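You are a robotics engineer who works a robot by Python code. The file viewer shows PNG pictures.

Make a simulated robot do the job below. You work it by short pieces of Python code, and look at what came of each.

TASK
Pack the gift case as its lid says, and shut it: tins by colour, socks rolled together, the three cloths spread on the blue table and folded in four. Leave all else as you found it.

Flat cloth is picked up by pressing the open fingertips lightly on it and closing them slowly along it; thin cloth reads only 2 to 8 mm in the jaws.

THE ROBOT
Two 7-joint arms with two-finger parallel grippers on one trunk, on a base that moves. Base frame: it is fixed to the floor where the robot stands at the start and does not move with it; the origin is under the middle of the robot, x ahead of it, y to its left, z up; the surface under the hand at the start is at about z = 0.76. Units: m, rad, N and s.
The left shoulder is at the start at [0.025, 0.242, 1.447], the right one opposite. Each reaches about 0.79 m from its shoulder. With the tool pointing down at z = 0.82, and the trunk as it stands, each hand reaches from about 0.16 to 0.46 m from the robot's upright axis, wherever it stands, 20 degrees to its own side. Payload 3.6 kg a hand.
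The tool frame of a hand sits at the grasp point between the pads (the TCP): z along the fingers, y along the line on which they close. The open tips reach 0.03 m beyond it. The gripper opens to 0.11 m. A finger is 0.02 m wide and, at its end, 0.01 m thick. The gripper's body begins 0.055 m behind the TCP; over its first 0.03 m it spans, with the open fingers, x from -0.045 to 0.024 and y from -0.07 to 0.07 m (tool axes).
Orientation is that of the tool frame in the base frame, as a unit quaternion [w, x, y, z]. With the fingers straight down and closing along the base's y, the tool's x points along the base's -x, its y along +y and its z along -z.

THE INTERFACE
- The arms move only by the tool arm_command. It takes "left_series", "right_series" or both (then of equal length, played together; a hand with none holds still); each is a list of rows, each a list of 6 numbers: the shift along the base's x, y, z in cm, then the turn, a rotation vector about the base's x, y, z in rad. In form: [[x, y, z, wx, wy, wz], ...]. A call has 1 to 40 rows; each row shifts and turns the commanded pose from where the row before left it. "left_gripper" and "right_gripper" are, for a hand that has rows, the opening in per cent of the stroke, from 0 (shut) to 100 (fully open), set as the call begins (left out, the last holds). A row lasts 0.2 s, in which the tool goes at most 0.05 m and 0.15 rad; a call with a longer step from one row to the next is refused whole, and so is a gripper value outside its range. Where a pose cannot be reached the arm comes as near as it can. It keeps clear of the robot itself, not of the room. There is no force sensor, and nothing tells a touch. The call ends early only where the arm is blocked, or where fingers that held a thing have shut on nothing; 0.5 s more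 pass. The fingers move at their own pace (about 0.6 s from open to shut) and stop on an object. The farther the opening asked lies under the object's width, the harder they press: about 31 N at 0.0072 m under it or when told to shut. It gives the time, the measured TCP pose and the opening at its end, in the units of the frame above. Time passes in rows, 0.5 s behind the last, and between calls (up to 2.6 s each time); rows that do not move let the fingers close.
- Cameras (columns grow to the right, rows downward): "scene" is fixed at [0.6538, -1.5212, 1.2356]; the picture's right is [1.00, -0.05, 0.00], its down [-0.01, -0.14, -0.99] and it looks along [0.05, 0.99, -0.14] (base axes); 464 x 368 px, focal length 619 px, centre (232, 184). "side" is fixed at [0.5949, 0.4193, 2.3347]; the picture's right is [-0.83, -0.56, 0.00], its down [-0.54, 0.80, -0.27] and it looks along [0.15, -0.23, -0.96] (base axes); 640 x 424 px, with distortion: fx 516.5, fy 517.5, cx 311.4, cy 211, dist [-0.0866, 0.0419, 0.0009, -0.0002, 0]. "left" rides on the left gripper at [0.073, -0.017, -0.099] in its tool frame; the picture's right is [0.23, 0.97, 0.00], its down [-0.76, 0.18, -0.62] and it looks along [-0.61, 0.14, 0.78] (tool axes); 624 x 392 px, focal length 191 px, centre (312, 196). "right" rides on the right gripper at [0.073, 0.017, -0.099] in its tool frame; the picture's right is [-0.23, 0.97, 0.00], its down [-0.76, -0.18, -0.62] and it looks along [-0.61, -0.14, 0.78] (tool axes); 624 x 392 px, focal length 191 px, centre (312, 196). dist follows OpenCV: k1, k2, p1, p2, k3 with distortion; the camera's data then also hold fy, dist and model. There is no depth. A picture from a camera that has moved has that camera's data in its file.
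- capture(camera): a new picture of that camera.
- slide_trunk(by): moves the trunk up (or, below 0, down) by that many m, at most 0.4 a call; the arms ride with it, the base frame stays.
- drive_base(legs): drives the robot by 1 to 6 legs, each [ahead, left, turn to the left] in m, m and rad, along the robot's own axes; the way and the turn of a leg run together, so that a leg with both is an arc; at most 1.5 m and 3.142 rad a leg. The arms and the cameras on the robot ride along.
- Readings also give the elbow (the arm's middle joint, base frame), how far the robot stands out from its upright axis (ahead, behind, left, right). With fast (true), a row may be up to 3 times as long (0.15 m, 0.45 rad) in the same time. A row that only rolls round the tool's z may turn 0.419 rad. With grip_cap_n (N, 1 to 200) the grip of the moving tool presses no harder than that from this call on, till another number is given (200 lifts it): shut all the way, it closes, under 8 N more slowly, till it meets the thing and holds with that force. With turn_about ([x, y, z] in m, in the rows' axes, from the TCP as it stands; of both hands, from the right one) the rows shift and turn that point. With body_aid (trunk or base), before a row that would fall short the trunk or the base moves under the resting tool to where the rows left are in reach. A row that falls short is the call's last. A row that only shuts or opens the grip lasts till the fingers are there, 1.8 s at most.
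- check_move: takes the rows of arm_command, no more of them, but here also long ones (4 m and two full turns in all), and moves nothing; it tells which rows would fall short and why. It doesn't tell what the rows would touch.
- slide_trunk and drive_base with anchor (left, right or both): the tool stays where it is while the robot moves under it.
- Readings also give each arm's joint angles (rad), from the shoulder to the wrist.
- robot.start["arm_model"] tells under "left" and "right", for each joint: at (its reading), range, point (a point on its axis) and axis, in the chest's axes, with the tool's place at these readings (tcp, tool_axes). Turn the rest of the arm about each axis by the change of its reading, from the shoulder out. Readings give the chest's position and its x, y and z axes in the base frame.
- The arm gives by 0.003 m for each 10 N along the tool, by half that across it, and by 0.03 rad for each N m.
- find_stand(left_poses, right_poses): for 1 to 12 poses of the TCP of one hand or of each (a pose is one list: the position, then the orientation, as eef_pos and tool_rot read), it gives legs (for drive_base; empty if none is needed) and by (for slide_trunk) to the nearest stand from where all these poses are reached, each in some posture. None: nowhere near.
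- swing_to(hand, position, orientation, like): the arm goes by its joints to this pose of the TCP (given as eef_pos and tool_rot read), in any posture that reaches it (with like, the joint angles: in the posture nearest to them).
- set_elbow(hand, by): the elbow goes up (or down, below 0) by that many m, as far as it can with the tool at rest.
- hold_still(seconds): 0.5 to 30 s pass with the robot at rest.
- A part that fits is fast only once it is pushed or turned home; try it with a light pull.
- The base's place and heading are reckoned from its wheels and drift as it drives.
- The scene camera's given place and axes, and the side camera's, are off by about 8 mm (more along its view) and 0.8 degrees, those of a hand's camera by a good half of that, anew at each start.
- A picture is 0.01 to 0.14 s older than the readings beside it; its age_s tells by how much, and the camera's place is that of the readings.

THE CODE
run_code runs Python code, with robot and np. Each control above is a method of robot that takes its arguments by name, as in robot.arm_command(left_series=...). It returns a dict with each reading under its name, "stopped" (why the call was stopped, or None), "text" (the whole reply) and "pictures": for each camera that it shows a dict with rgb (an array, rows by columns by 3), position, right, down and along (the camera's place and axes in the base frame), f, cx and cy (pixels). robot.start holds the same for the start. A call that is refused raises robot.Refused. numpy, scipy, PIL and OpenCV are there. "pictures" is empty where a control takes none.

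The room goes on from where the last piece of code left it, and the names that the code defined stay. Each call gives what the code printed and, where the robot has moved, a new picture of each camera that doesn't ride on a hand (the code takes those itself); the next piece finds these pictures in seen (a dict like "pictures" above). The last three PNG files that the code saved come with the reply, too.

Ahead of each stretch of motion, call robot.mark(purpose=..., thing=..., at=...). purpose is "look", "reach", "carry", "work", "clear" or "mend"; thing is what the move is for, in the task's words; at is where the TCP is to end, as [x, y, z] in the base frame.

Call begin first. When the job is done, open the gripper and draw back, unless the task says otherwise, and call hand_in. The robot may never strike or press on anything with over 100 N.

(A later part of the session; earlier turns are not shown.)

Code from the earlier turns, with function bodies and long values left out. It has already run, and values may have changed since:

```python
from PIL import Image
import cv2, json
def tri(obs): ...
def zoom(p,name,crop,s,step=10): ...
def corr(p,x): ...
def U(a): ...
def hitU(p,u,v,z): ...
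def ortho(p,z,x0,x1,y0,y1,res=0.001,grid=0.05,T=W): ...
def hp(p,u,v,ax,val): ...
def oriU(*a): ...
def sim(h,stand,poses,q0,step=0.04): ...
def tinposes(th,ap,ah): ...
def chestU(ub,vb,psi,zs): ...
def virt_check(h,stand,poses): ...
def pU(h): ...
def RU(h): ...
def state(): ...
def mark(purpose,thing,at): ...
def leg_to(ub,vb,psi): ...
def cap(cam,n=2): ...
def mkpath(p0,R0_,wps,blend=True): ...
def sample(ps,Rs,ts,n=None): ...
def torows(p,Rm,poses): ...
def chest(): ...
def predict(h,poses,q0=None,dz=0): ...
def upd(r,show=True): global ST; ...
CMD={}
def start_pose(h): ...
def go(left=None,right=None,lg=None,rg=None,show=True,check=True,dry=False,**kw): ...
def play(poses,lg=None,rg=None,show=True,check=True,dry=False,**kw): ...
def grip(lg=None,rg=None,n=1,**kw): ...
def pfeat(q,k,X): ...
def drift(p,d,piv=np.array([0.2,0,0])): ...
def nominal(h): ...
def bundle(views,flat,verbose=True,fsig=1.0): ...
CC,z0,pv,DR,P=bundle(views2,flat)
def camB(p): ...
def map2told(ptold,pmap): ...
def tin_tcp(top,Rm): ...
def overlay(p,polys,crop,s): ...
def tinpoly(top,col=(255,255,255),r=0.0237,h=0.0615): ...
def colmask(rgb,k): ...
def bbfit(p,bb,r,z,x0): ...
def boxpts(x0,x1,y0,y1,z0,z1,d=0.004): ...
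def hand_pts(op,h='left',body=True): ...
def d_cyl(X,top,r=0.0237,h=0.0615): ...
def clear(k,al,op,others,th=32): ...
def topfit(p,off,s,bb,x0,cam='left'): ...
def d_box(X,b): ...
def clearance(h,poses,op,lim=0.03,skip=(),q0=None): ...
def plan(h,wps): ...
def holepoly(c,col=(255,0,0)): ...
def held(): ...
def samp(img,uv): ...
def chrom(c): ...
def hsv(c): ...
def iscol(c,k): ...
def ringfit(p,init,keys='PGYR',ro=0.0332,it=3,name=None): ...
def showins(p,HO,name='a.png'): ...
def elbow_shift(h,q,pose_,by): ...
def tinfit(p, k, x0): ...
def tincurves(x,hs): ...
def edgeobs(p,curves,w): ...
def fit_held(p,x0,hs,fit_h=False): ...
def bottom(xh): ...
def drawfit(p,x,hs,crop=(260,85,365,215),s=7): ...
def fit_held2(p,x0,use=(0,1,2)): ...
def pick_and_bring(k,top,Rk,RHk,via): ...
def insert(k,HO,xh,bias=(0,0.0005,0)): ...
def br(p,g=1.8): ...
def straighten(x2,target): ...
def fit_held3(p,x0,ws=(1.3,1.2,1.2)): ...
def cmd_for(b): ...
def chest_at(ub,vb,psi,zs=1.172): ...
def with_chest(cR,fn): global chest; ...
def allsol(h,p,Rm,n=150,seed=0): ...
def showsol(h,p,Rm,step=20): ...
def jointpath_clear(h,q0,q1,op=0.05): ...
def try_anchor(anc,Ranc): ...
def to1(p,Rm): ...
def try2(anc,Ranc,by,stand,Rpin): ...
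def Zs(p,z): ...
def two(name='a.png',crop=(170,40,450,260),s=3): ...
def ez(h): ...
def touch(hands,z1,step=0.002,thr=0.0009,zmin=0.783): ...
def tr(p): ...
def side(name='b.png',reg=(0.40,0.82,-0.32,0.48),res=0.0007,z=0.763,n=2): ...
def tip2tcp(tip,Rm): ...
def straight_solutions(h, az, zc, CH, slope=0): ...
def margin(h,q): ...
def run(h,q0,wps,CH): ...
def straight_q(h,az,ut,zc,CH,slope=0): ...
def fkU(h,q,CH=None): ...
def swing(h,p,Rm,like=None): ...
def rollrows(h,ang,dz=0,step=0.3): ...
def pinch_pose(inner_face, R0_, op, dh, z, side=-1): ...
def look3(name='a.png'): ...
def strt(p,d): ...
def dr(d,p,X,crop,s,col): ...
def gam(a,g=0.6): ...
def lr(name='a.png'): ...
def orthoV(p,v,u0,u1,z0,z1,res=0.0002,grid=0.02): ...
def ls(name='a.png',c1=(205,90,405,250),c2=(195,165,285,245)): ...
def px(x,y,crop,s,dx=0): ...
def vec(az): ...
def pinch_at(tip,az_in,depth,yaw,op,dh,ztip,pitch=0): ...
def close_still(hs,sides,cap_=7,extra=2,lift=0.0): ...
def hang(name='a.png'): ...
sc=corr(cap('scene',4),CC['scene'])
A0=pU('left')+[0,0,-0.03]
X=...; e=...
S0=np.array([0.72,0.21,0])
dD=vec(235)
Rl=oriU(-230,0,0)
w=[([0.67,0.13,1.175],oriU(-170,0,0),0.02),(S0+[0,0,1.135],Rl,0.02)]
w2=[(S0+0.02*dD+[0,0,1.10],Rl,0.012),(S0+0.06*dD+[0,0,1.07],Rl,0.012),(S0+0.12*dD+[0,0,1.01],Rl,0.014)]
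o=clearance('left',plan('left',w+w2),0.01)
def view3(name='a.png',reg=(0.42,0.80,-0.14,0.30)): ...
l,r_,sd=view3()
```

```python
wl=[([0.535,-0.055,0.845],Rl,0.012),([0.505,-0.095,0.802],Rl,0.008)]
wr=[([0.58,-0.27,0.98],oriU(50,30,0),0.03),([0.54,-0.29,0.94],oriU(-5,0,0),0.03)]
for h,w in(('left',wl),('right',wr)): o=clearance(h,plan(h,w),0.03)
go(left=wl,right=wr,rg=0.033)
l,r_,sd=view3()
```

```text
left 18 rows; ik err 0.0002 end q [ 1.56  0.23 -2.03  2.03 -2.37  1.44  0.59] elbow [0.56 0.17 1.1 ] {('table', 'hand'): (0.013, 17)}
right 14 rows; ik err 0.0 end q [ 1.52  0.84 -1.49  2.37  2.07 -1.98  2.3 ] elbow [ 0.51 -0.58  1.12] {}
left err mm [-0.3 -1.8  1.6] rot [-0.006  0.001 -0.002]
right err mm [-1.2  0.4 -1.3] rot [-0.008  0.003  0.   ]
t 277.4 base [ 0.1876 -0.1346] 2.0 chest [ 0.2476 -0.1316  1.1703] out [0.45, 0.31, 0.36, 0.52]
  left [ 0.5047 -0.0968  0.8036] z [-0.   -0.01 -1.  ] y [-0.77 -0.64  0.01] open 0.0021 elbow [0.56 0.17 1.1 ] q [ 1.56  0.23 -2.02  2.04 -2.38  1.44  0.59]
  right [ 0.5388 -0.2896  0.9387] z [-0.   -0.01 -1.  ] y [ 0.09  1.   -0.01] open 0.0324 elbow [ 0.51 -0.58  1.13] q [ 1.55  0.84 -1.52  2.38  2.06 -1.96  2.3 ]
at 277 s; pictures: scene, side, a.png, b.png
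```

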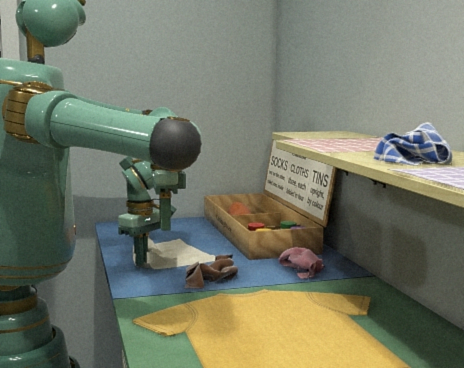

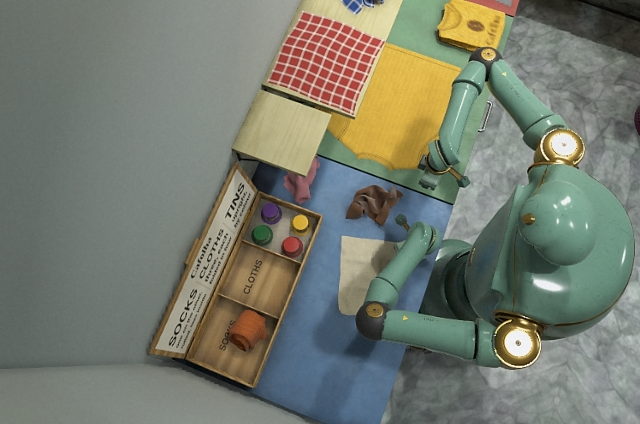

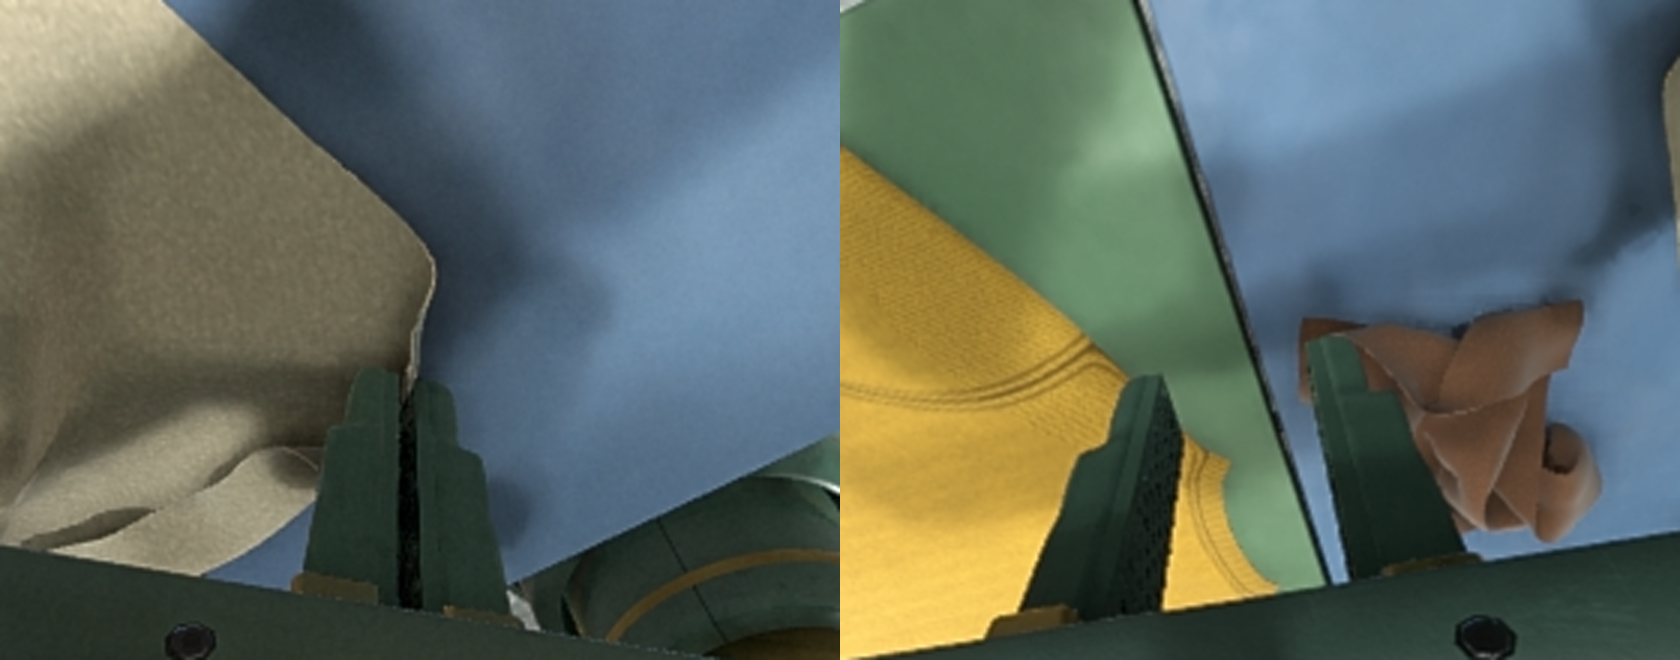

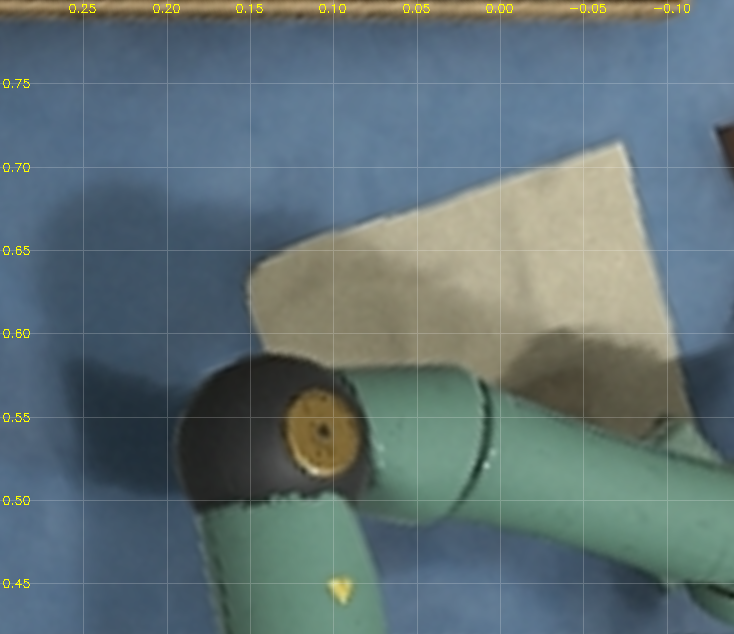

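```python
l=corr(cap('left',3),CC['left']); sc=corr(cap('scene',4),CC['scene']); r_=corr(cap('right',3),CC['right'])
Image.fromarray(gam(zoom(l,None,(0,0,360,260),4),0.85)).save('a.png')
Image.fromarray(np.hstack([zoom(sc,None,(120,225,230,280),10),zoom(r_,None,(430,0,624,183),3)[:549].repeat(1,0).copy() if False else cv2.resize(zoom(r_,None,(430,0,624,183),3),(582,550))])).save('b.png')
Image.fromarray(np.hstack([ortho(l,0.763,0.40,0.76,-0.16,0.22,res=0.0005),ortho(r_,0.763,0.40,0.76,-0.16,0.22,res=0.0005)])).save('c.png')
```

```text
at 277 s; pictures: a.png, b.png, c.png
```

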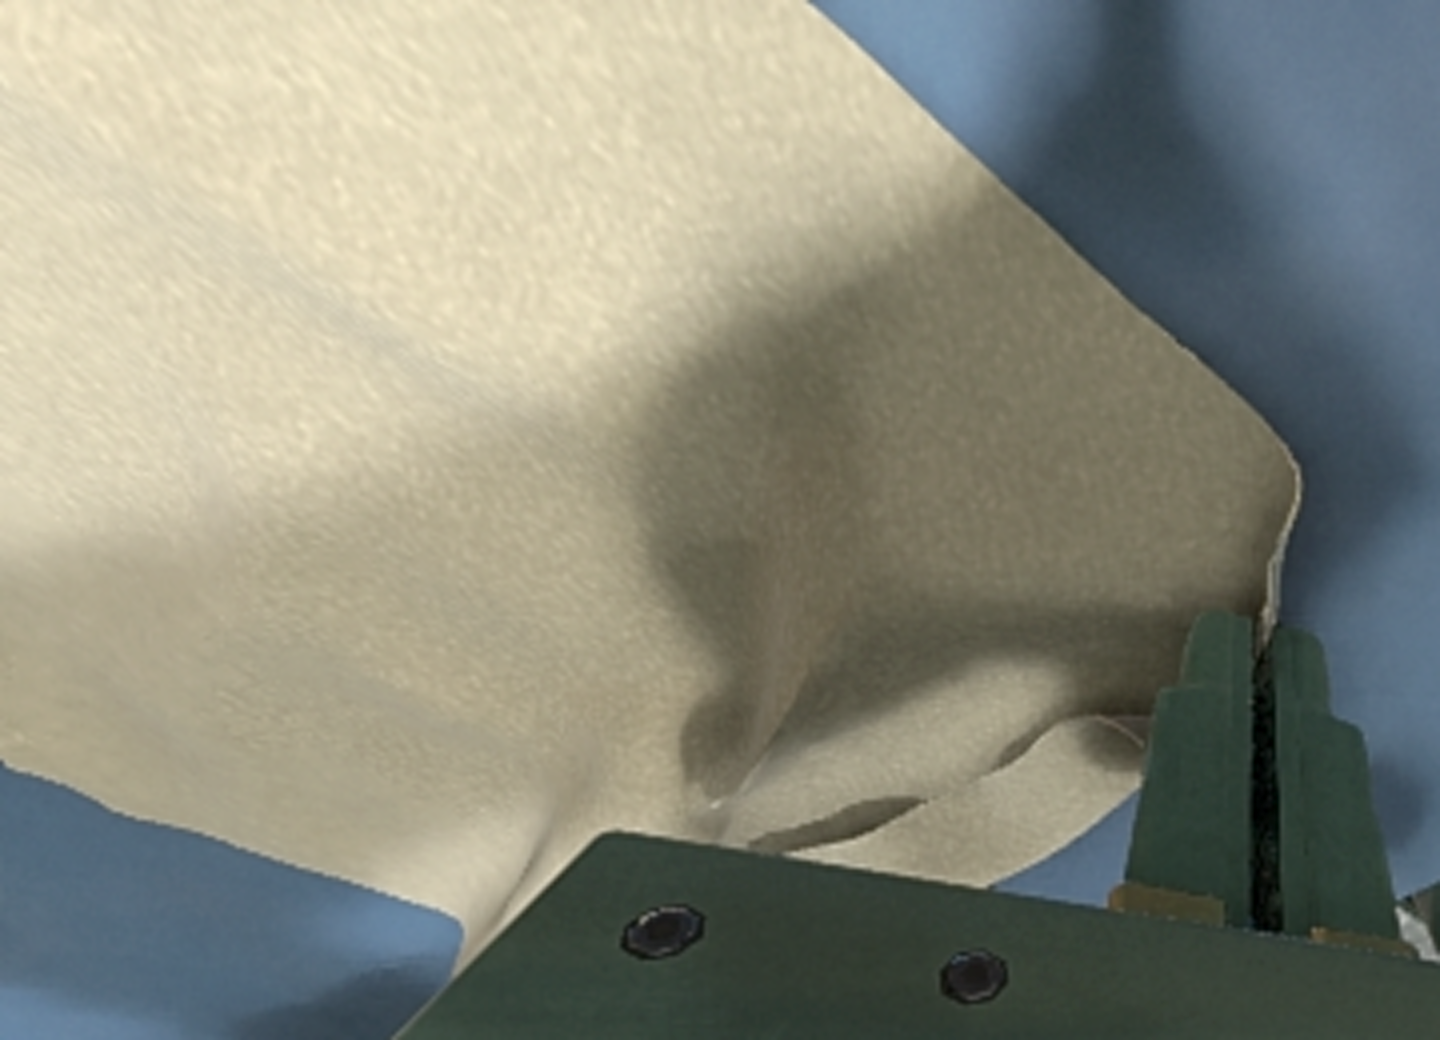

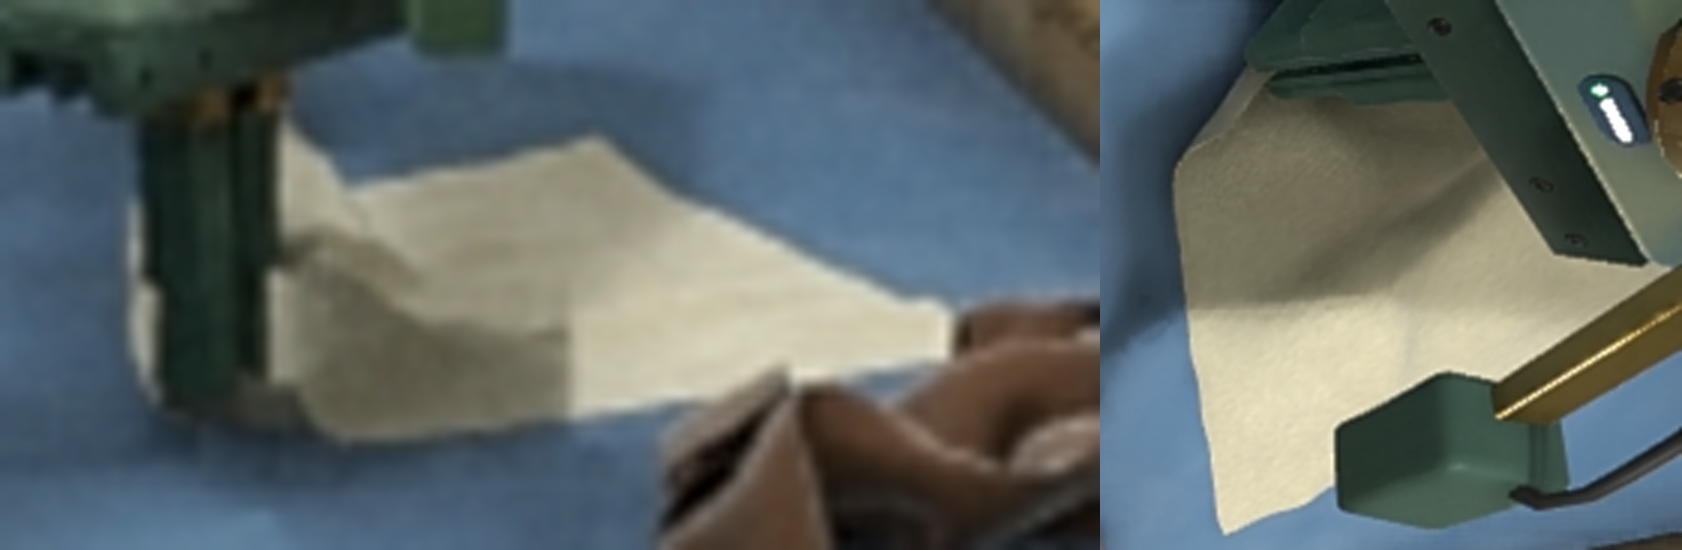

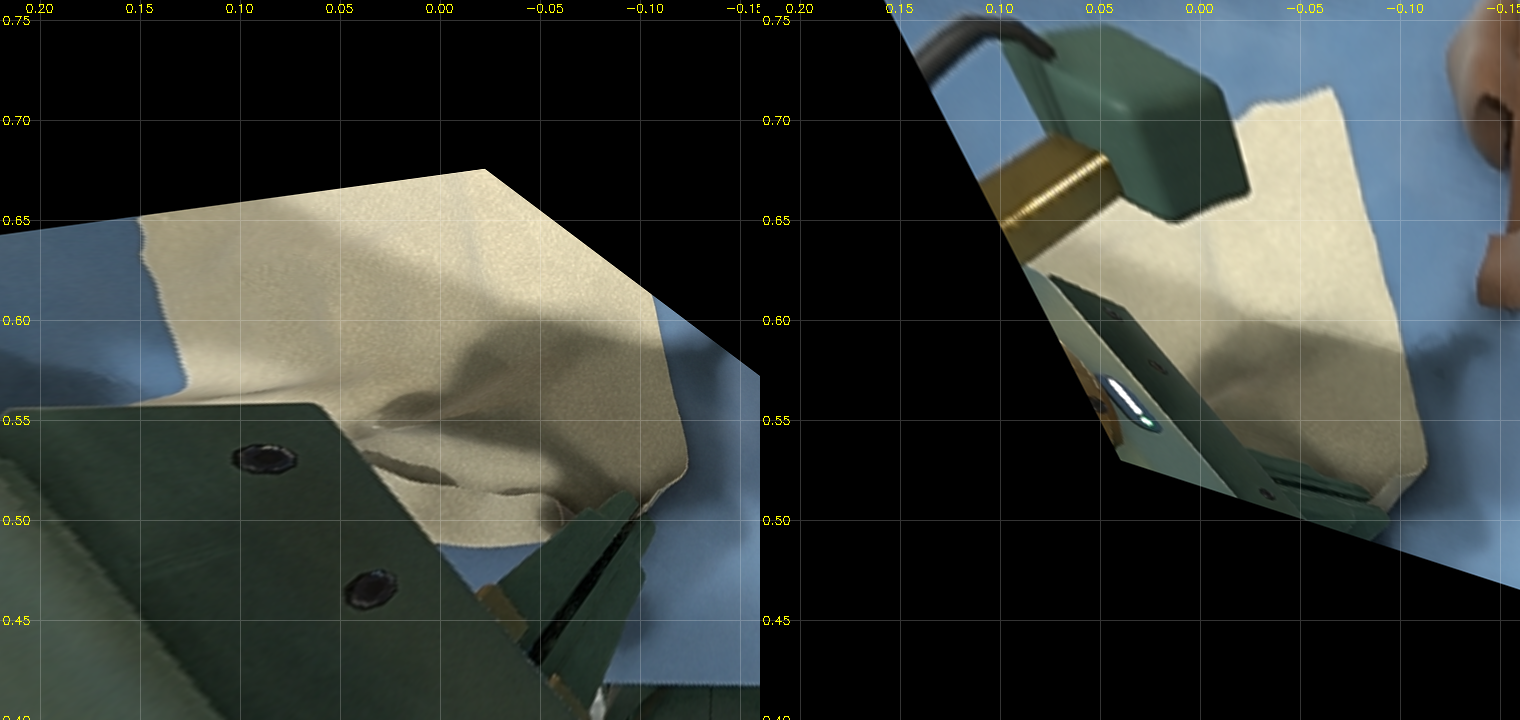

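```python
Dp=hitU(r_,*px(1225,534,(430,0),3,1100),0.763); print(Dp)
pD,RD_,sD=pinch_at(Dp,162,0.028,72,0.033,0.001,0.7635,pitch=12)
print(pD,RD_[:,2].round(2),sD)
wr=[([0.62,-0.24,0.93],oriU(35,5,0),0.03),([0.70,-0.12,0.88],RD_,0.025),(pD+[0,0,0.035],RD_,0.015)]
o=clearance('right',plan('right',wr+[(pD,RD_,0.01)]),0.033)
go(right=wr+[(pD,RD_,0.01)],dry=True)
```

```text
[ 0.7146 -0.0664  0.763 ]
[ 0.7024 -0.0689  0.7925] [ 0.04  0.2  -0.98] 1
right 20 rows; ik err 0.0002 end q [ 1.12  0.04 -1.24  1.18  1.45 -1.65  0.3 ] elbow [ 0.54 -0.35  0.99] {('table', 'hand'): (0.001, 19), ('caseF', 'hand'): (0.03, 19)}
CHECK 20 rows: every row is in reach
at 277 s; pictures: scene, side
```

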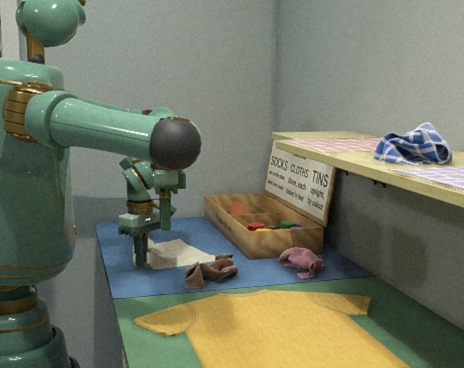

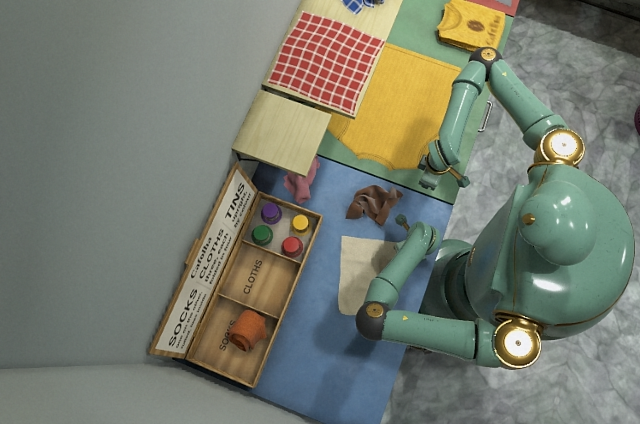

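```python
mark('reach','cloths',pD)
go(right=wr)
r_=corr(cap('right',3),CC['right'])
Image.fromarray(np.hstack([ortho(r_,0.763,0.66,0.76,-0.12,-0.02,res=0.000125,grid=0.01),zoom(r_,None,(230,70,390,230),5)])).save('a.png')
```

```text
right err mm [-1.6  1.2 -1.2] rot [-0.012 -0.005  0.004]
t 281.1 base [ 0.1876 -0.1346] 2.0 chest [ 0.2474 -0.1313  1.1718] out [0.57, 0.31, 0.36, 0.31]
  left [ 0.5044 -0.0963  0.8032] z [-0.   -0.01 -1.  ] y [-0.77 -0.64  0.01] open 0.0021 elbow [0.56 0.17 1.1 ] q [ 1.56  0.23 -2.02  2.04 -2.38  1.44  0.59]
  right [ 0.7008 -0.0677  0.8263] z [ 0.05  0.19 -0.98] y [-0.95  0.3   0.01] open 0.0324 elbow [ 0.54 -0.35  1.01] q [ 1.16  0.06 -1.23  1.26  1.52 -1.74  0.39]
at 281 s; pictures: scene, side, a.png
```

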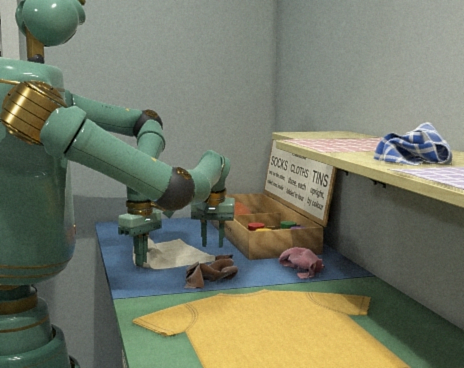

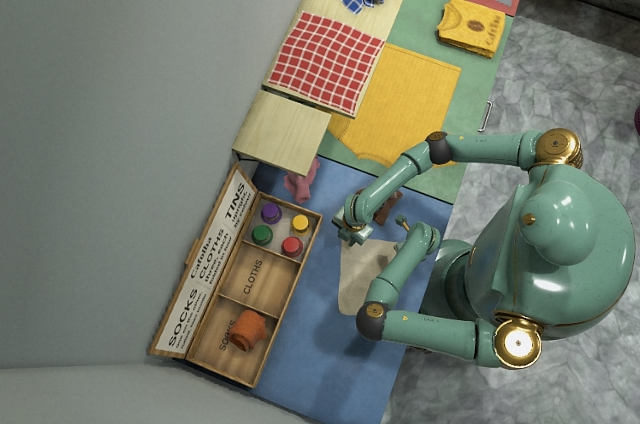

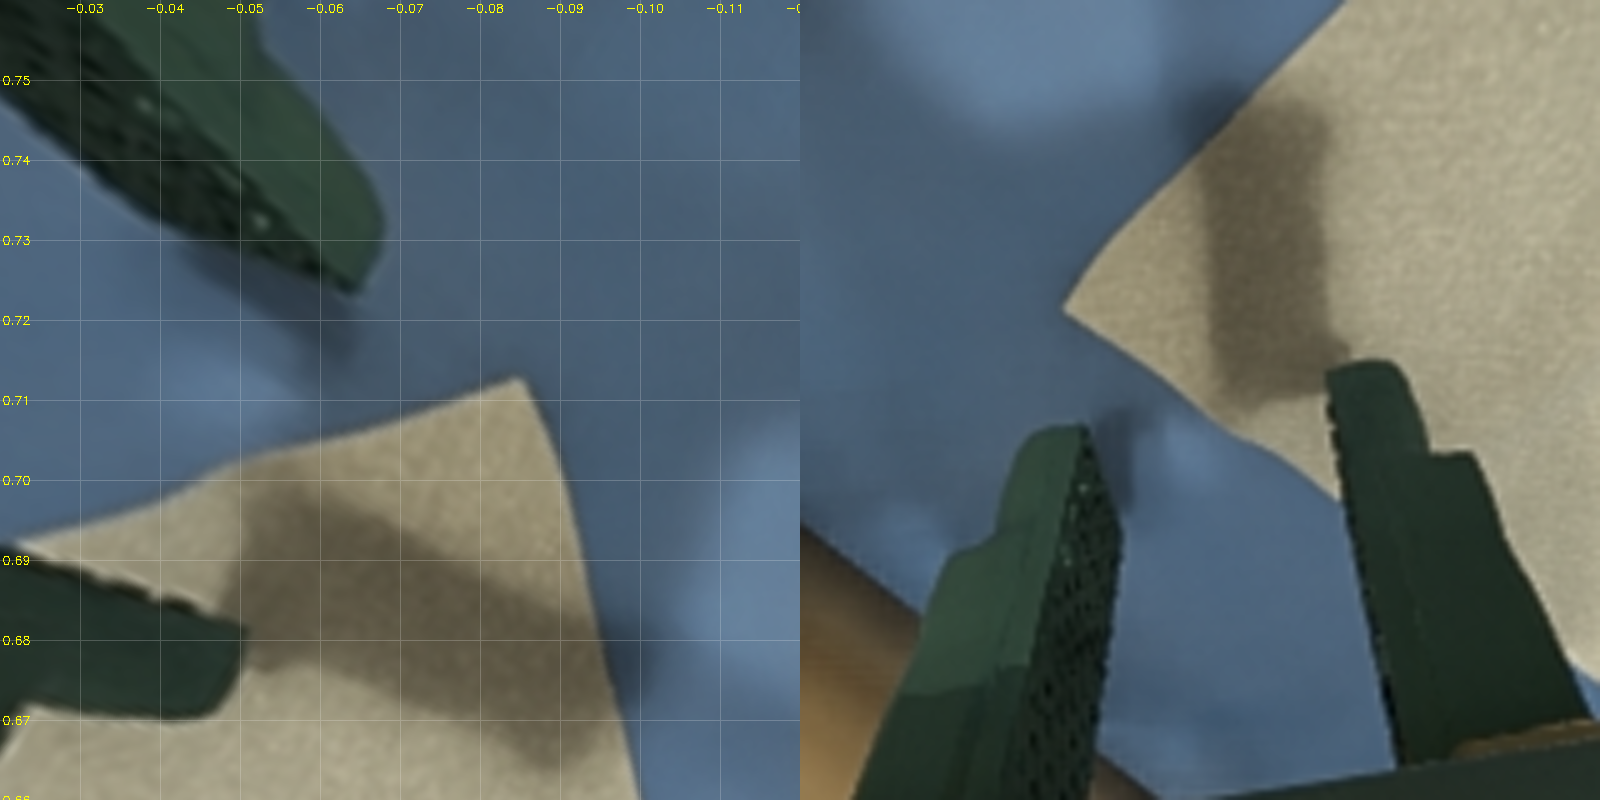

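```python
def settle(hs,want=0.0014,e0=None,maxit=3):
    """after a descent: deepen the touch until the arm gives by about 'want'"""
    for it in range(maxit):
        d={h:ez(h)-e0[h] for h in hs}; print('give mm',{h:round(x*1000,1) for h,x in d.items()})
        todo={h:(want-x if x>0.0004 else 0.002) for h,x in d.items() if x<want-0.0005 or x>want+0.0012}
        if not todo: return
        go(**{h:[(CMD[h][0]-[0,0,dz],None,0.004)] for h,dz in todo.items()},show=False,check=False)
pD,RD_,sD=pinch_at([0.7125,-0.085],162,0.029,72,0.033,0.001,0.7645,pitch=12)
go(right=[(pD+[0,0,0.008],RD_,0.008)],show=False); e0={'right':ez('right')}; print(e0)
go(right=[(pD+[0,0,0.0],RD_,0.003)],show=False)
settle(['right'],e0=e0)
r_=corr(cap('right',2),CC['right']); a1=zoom(r_,None,(230,90,390,230),5)
mark('work','cloths',pD+0.015*vec(162))
close_still(['right'],{'right':sD})
r_=corr(cap('right',2),CC['right']); Image.fromarray(np.hstack([a1,zoom(r_,None,(230,90,390,230),5)])).save('a.png')
```

```text
{'right': np.float64(-0.0006785274692301391)}
give mm {'right': np.float64(-0.3)}
give mm {'right': np.float64(1.5)}
right err mm [-0.5  0.1  1.2] rot [-0.002 -0.001  0.001]
t 286.5 base [ 0.1876 -0.1346] 2.0 chest [ 0.2471 -0.1314  1.1718] out [0.55, 0.31, 0.36, 0.32]
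  left [ 0.5039 -0.0963  0.8034] z [ 0.   -0.01 -1.  ] y [-0.77 -0.64  0.  ] open 0.0021 elbow [0.56 0.17 1.1 ] q [ 1.56  0.23 -2.02  2.04 -2.38  1.44  0.59]
  right [ 0.6848 -0.0826  0.7927] z [ 0.04  0.2  -0.98] y [-0.95  0.3   0.02] open 0.0 elbow [ 0.53 -0.37  0.99] q [ 1.09  0.11 -1.25  1.32  1.45 -1.68  0.37]
at 287 s; pictures: scene, side, a.png
```

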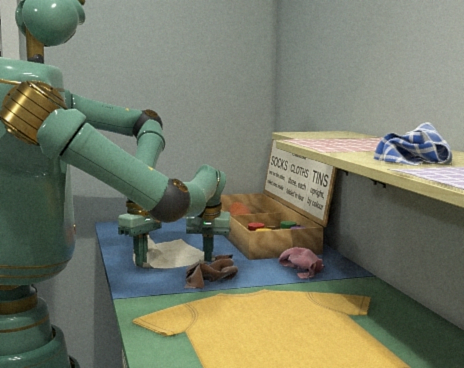

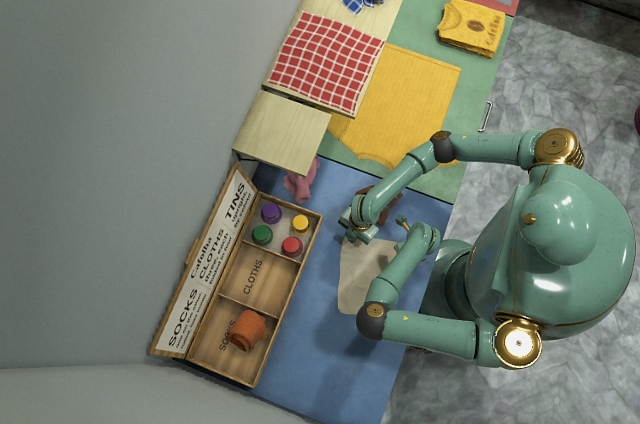

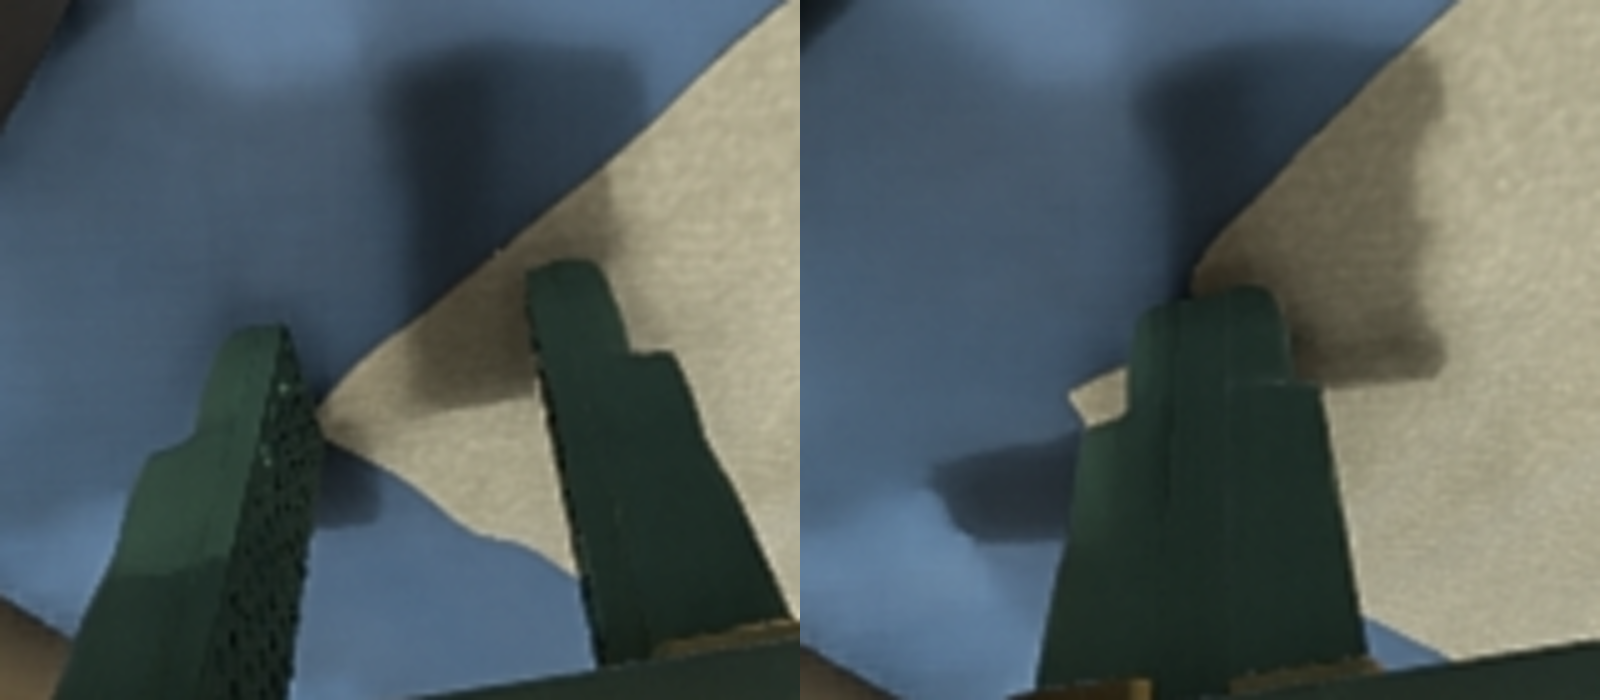

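```python
mark('mend','cloths',pD)
p0,R0_=start_pose('right')
pD,RD_,sD=pinch_at([0.7125,-0.085],155,0.032,65,0.036,0.003,0.7645)
go(right=[(p0+[0,0,0.008],None,0.008),(pD+[0,0,0.009],RD_,0.005,4)],rg=0.036,grip_cap_n=20,show=False); e0={'right':ez('right')}; print(e0)
r_=corr(cap('right',2),CC['right'])
Image.fromarray(np.hstack([ortho(r_,0.763,0.66,0.76,-0.12,-0.02,res=0.000125,grid=0.01),zoom(r_,None,(230,70,390,230),5)])).save('a.png')
```

```text
{'right': np.float64(-0.0015163489175087363)}
at 288 s; pictures: scene, side, a.png
```

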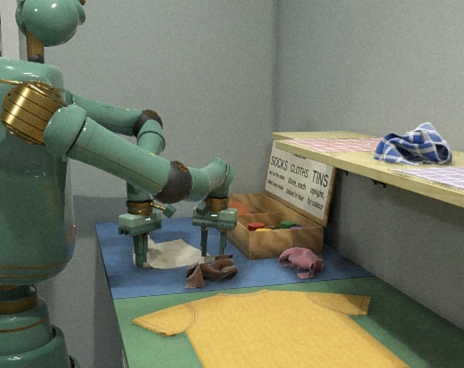

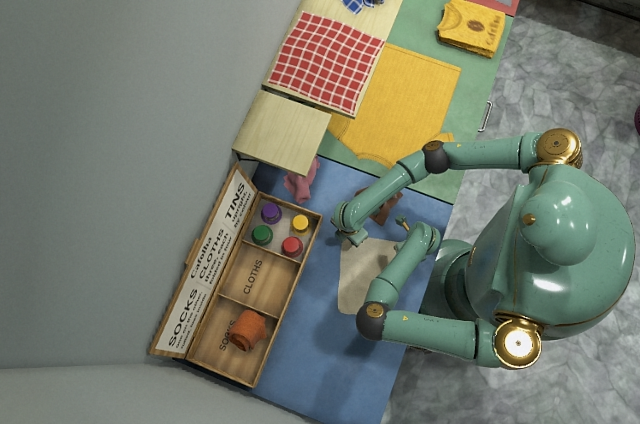

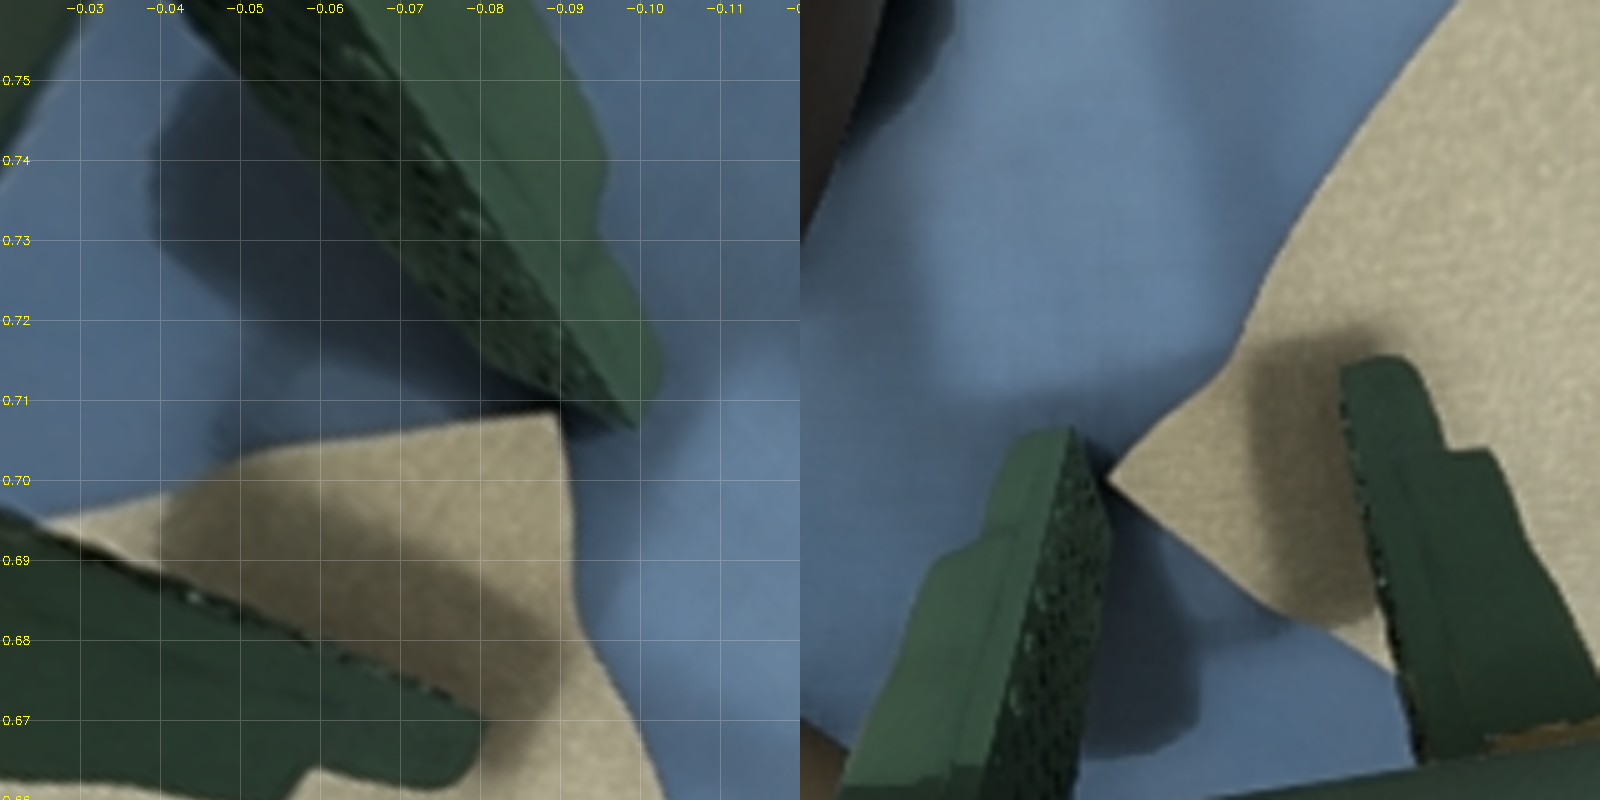

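```python
pD,RD_,sD=pinch_at([0.709,-0.0895],152,0.033,63,0.036,0.003,0.7625)
go(right=[(pD+[0,0,0.0],RD_,0.003)],show=False); e0={'right':-0.0006}
settle(['right'],e0=e0); print(pU('right'))
r_=corr(cap('right',2),CC['right']); a1=zoom(r_,None,(230,90,390,230),5)
close_still(['right'],{'right':sD})
r_=corr(cap('right',2),CC['right']); Image.fromarray(np.hstack([a1,zoom(r_,None,(230,90,390,230),5)])).save('a.png')
```

```text
give mm {'right': np.float64(1.7)}
[ 0.6971 -0.0819  0.7924]
right err mm [-1.1 -0.2  0.2] rot [-0.009 -0.002 -0.004]
t 292.4 base [ 0.1876 -0.1346] 2.0 chest [ 0.2472 -0.1313  1.1718] out [0.56, 0.31, 0.36, 0.3]
  left [ 0.504  -0.0962  0.8034] z [ 0.   -0.01 -1.  ] y [-0.77 -0.64  0.  ] open 0.0021 elbow [0.56 0.17 1.1 ] q [ 1.56  0.23 -2.02  2.04 -2.38  1.44  0.59]
  right [ 0.6817 -0.0758  0.7915] z [-0.05  0.02 -1.  ] y [-0.89  0.46  0.06] open 0.0 elbow [ 0.54 -0.32  1.01] q [ 1.16 -0.03 -1.3   1.1   1.6  -1.88  0.6 ]
at 292 s; pictures: scene, side, a.png
```

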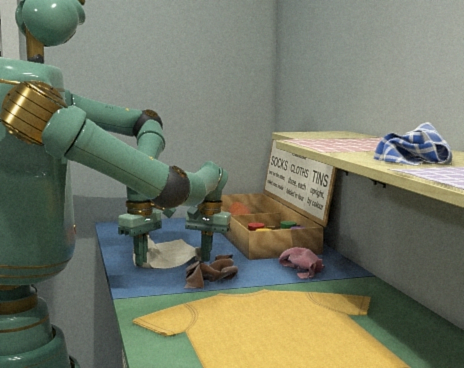

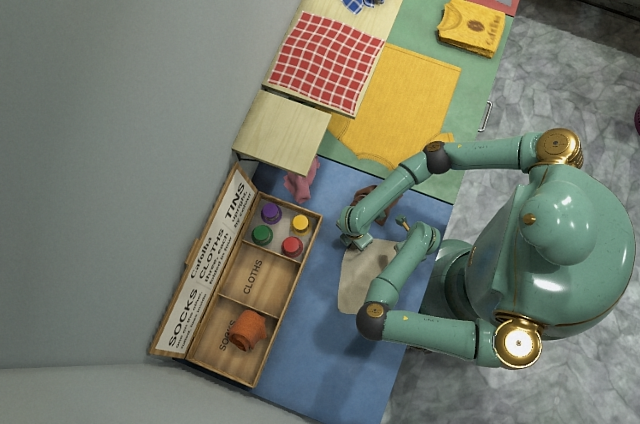

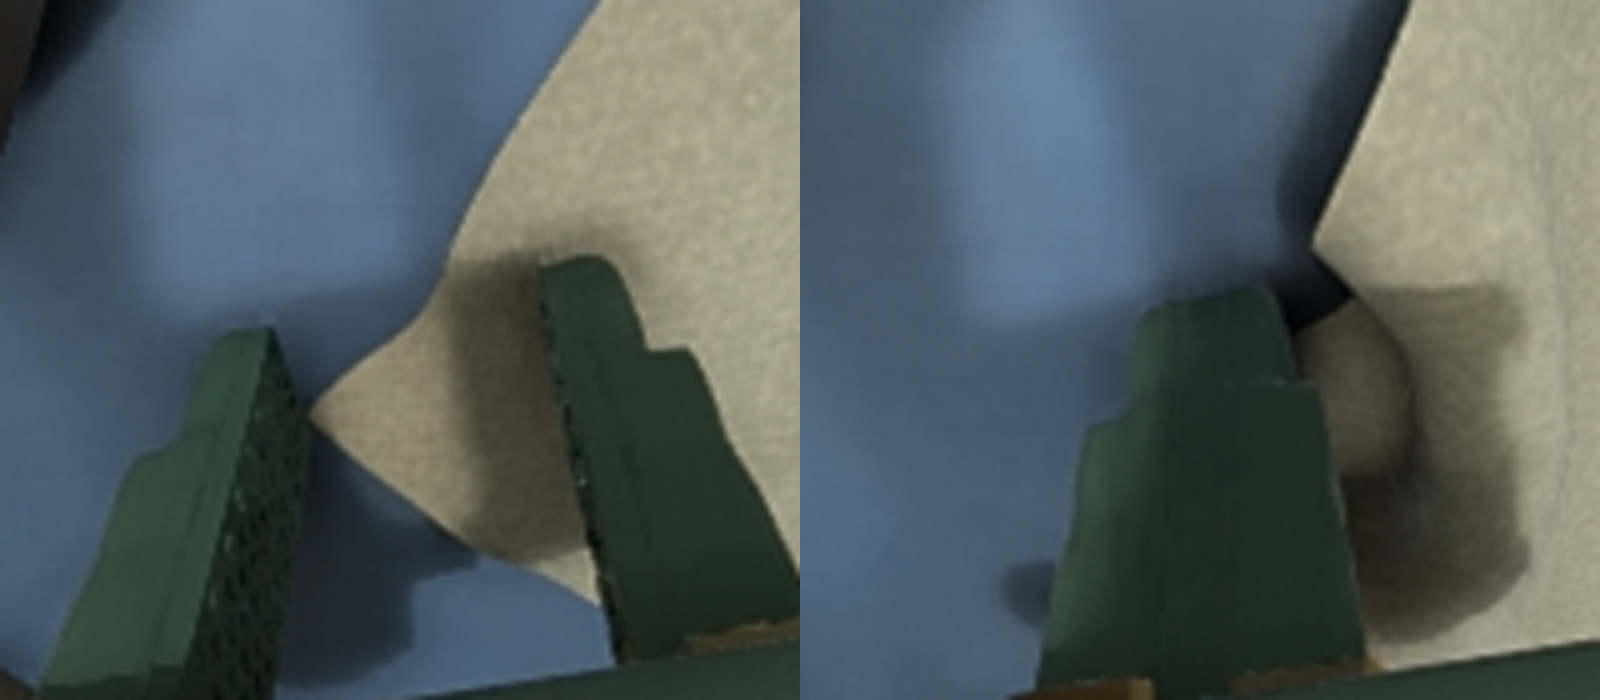

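```python
p0,R0_=start_pose('right'); Rv=oriU(63,0,0)
go(right=[(p0+[0,0,0.012],Rv,0.008),(p0+[-0.004,0.002,0.02],Rv,0.005,3)],rg=0.032,grip_cap_n=20,show=False)
r_=corr(cap('right',2),CC['right'])
Image.fromarray(np.hstack([ortho(r_,0.763,0.63,0.73,-0.12,-0.02,res=0.000125,grid=0.01),zoom(r_,None,(240,70,400,230),5)])).save('a.png')
```

```text
at 294 s; pictures: scene, side, a.png
```

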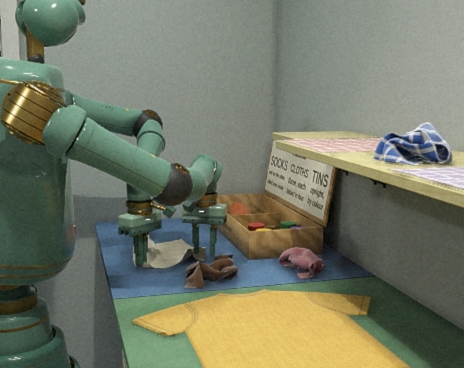

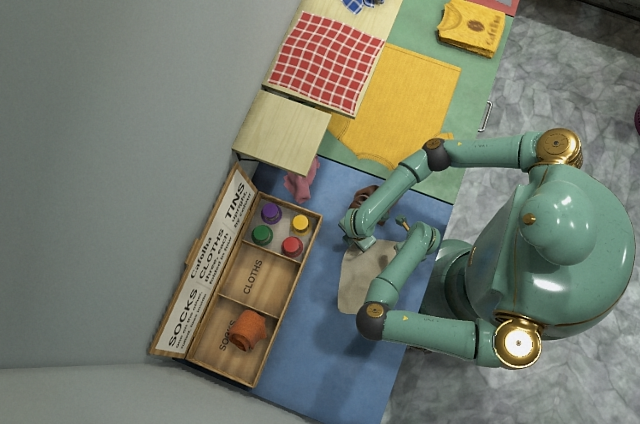

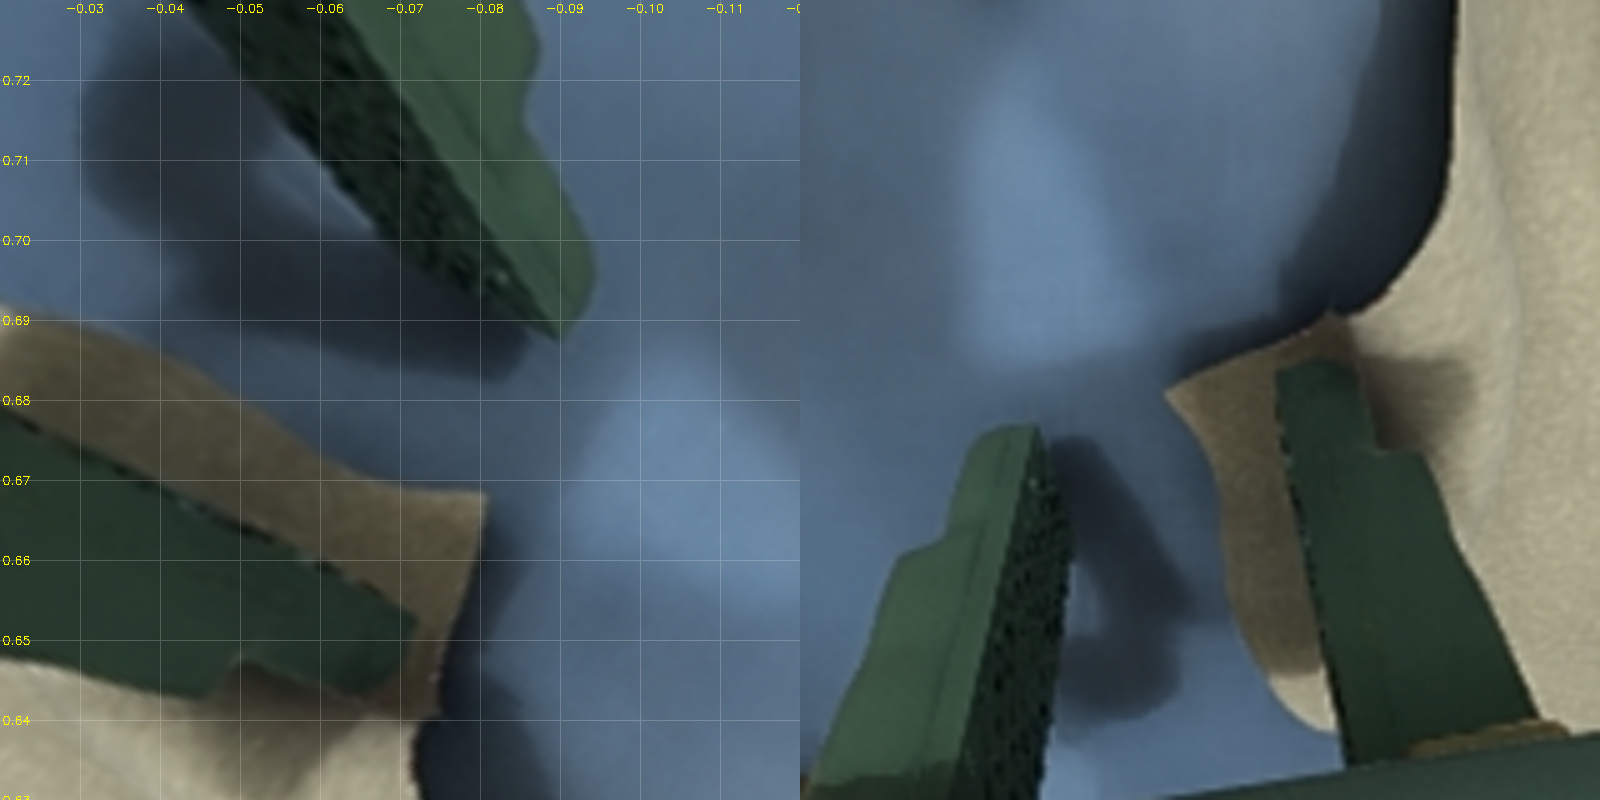

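```python
pl,Rl_=start_pose('left')
pD,RD_,sD=pinch_at([0.668,-0.081],140,0.046,55,0.032,0.0,0.7635); print(pD)
wl=[(pl+[0,0,0.004],oriU(-280,0,0),0.01)]
wr=[(start_pose('right')[0]+[0,0,0.012],None,0.004),(pD+[0,0,0.032],RD_,0.006,6)]
go(left=wl,right=wr,show=False); state()
r_=corr(cap('right',2),CC['right'])
Image.fromarray(np.hstack([ortho(r_,0.763,0.62,0.72,-0.12,-0.02,res=0.000125,grid=0.01),zoom(r_,None,(240,50,400,210),5)])).save('a.png')
```

```text
[ 0.6459 -0.0606  0.7935]
t 296.0 base [ 0.1876 -0.1346] 2.0 chest [ 0.2474 -0.1314  1.1718] out [0.52, 0.31, 0.34, 0.3]
  left [ 0.5047 -0.0965  0.8065] z [-0.  0. -1.] y [-0.98  0.17  0.  ] open 0.0021 elbow [0.57 0.15 1.14] q [ 1.7   0.15 -2.15  2.04 -2.24  1.26 -0.16]
  right [ 0.6443 -0.0611  0.8242] z [ 0. -0. -1.] y [-0.82  0.58 -0.  ] open 0.0321 elbow [ 0.55 -0.33  1.01] q [ 1.2  -0.   -1.37  1.34  1.66 -1.99  1.01]
at 296 s; pictures: scene, side, a.png
```

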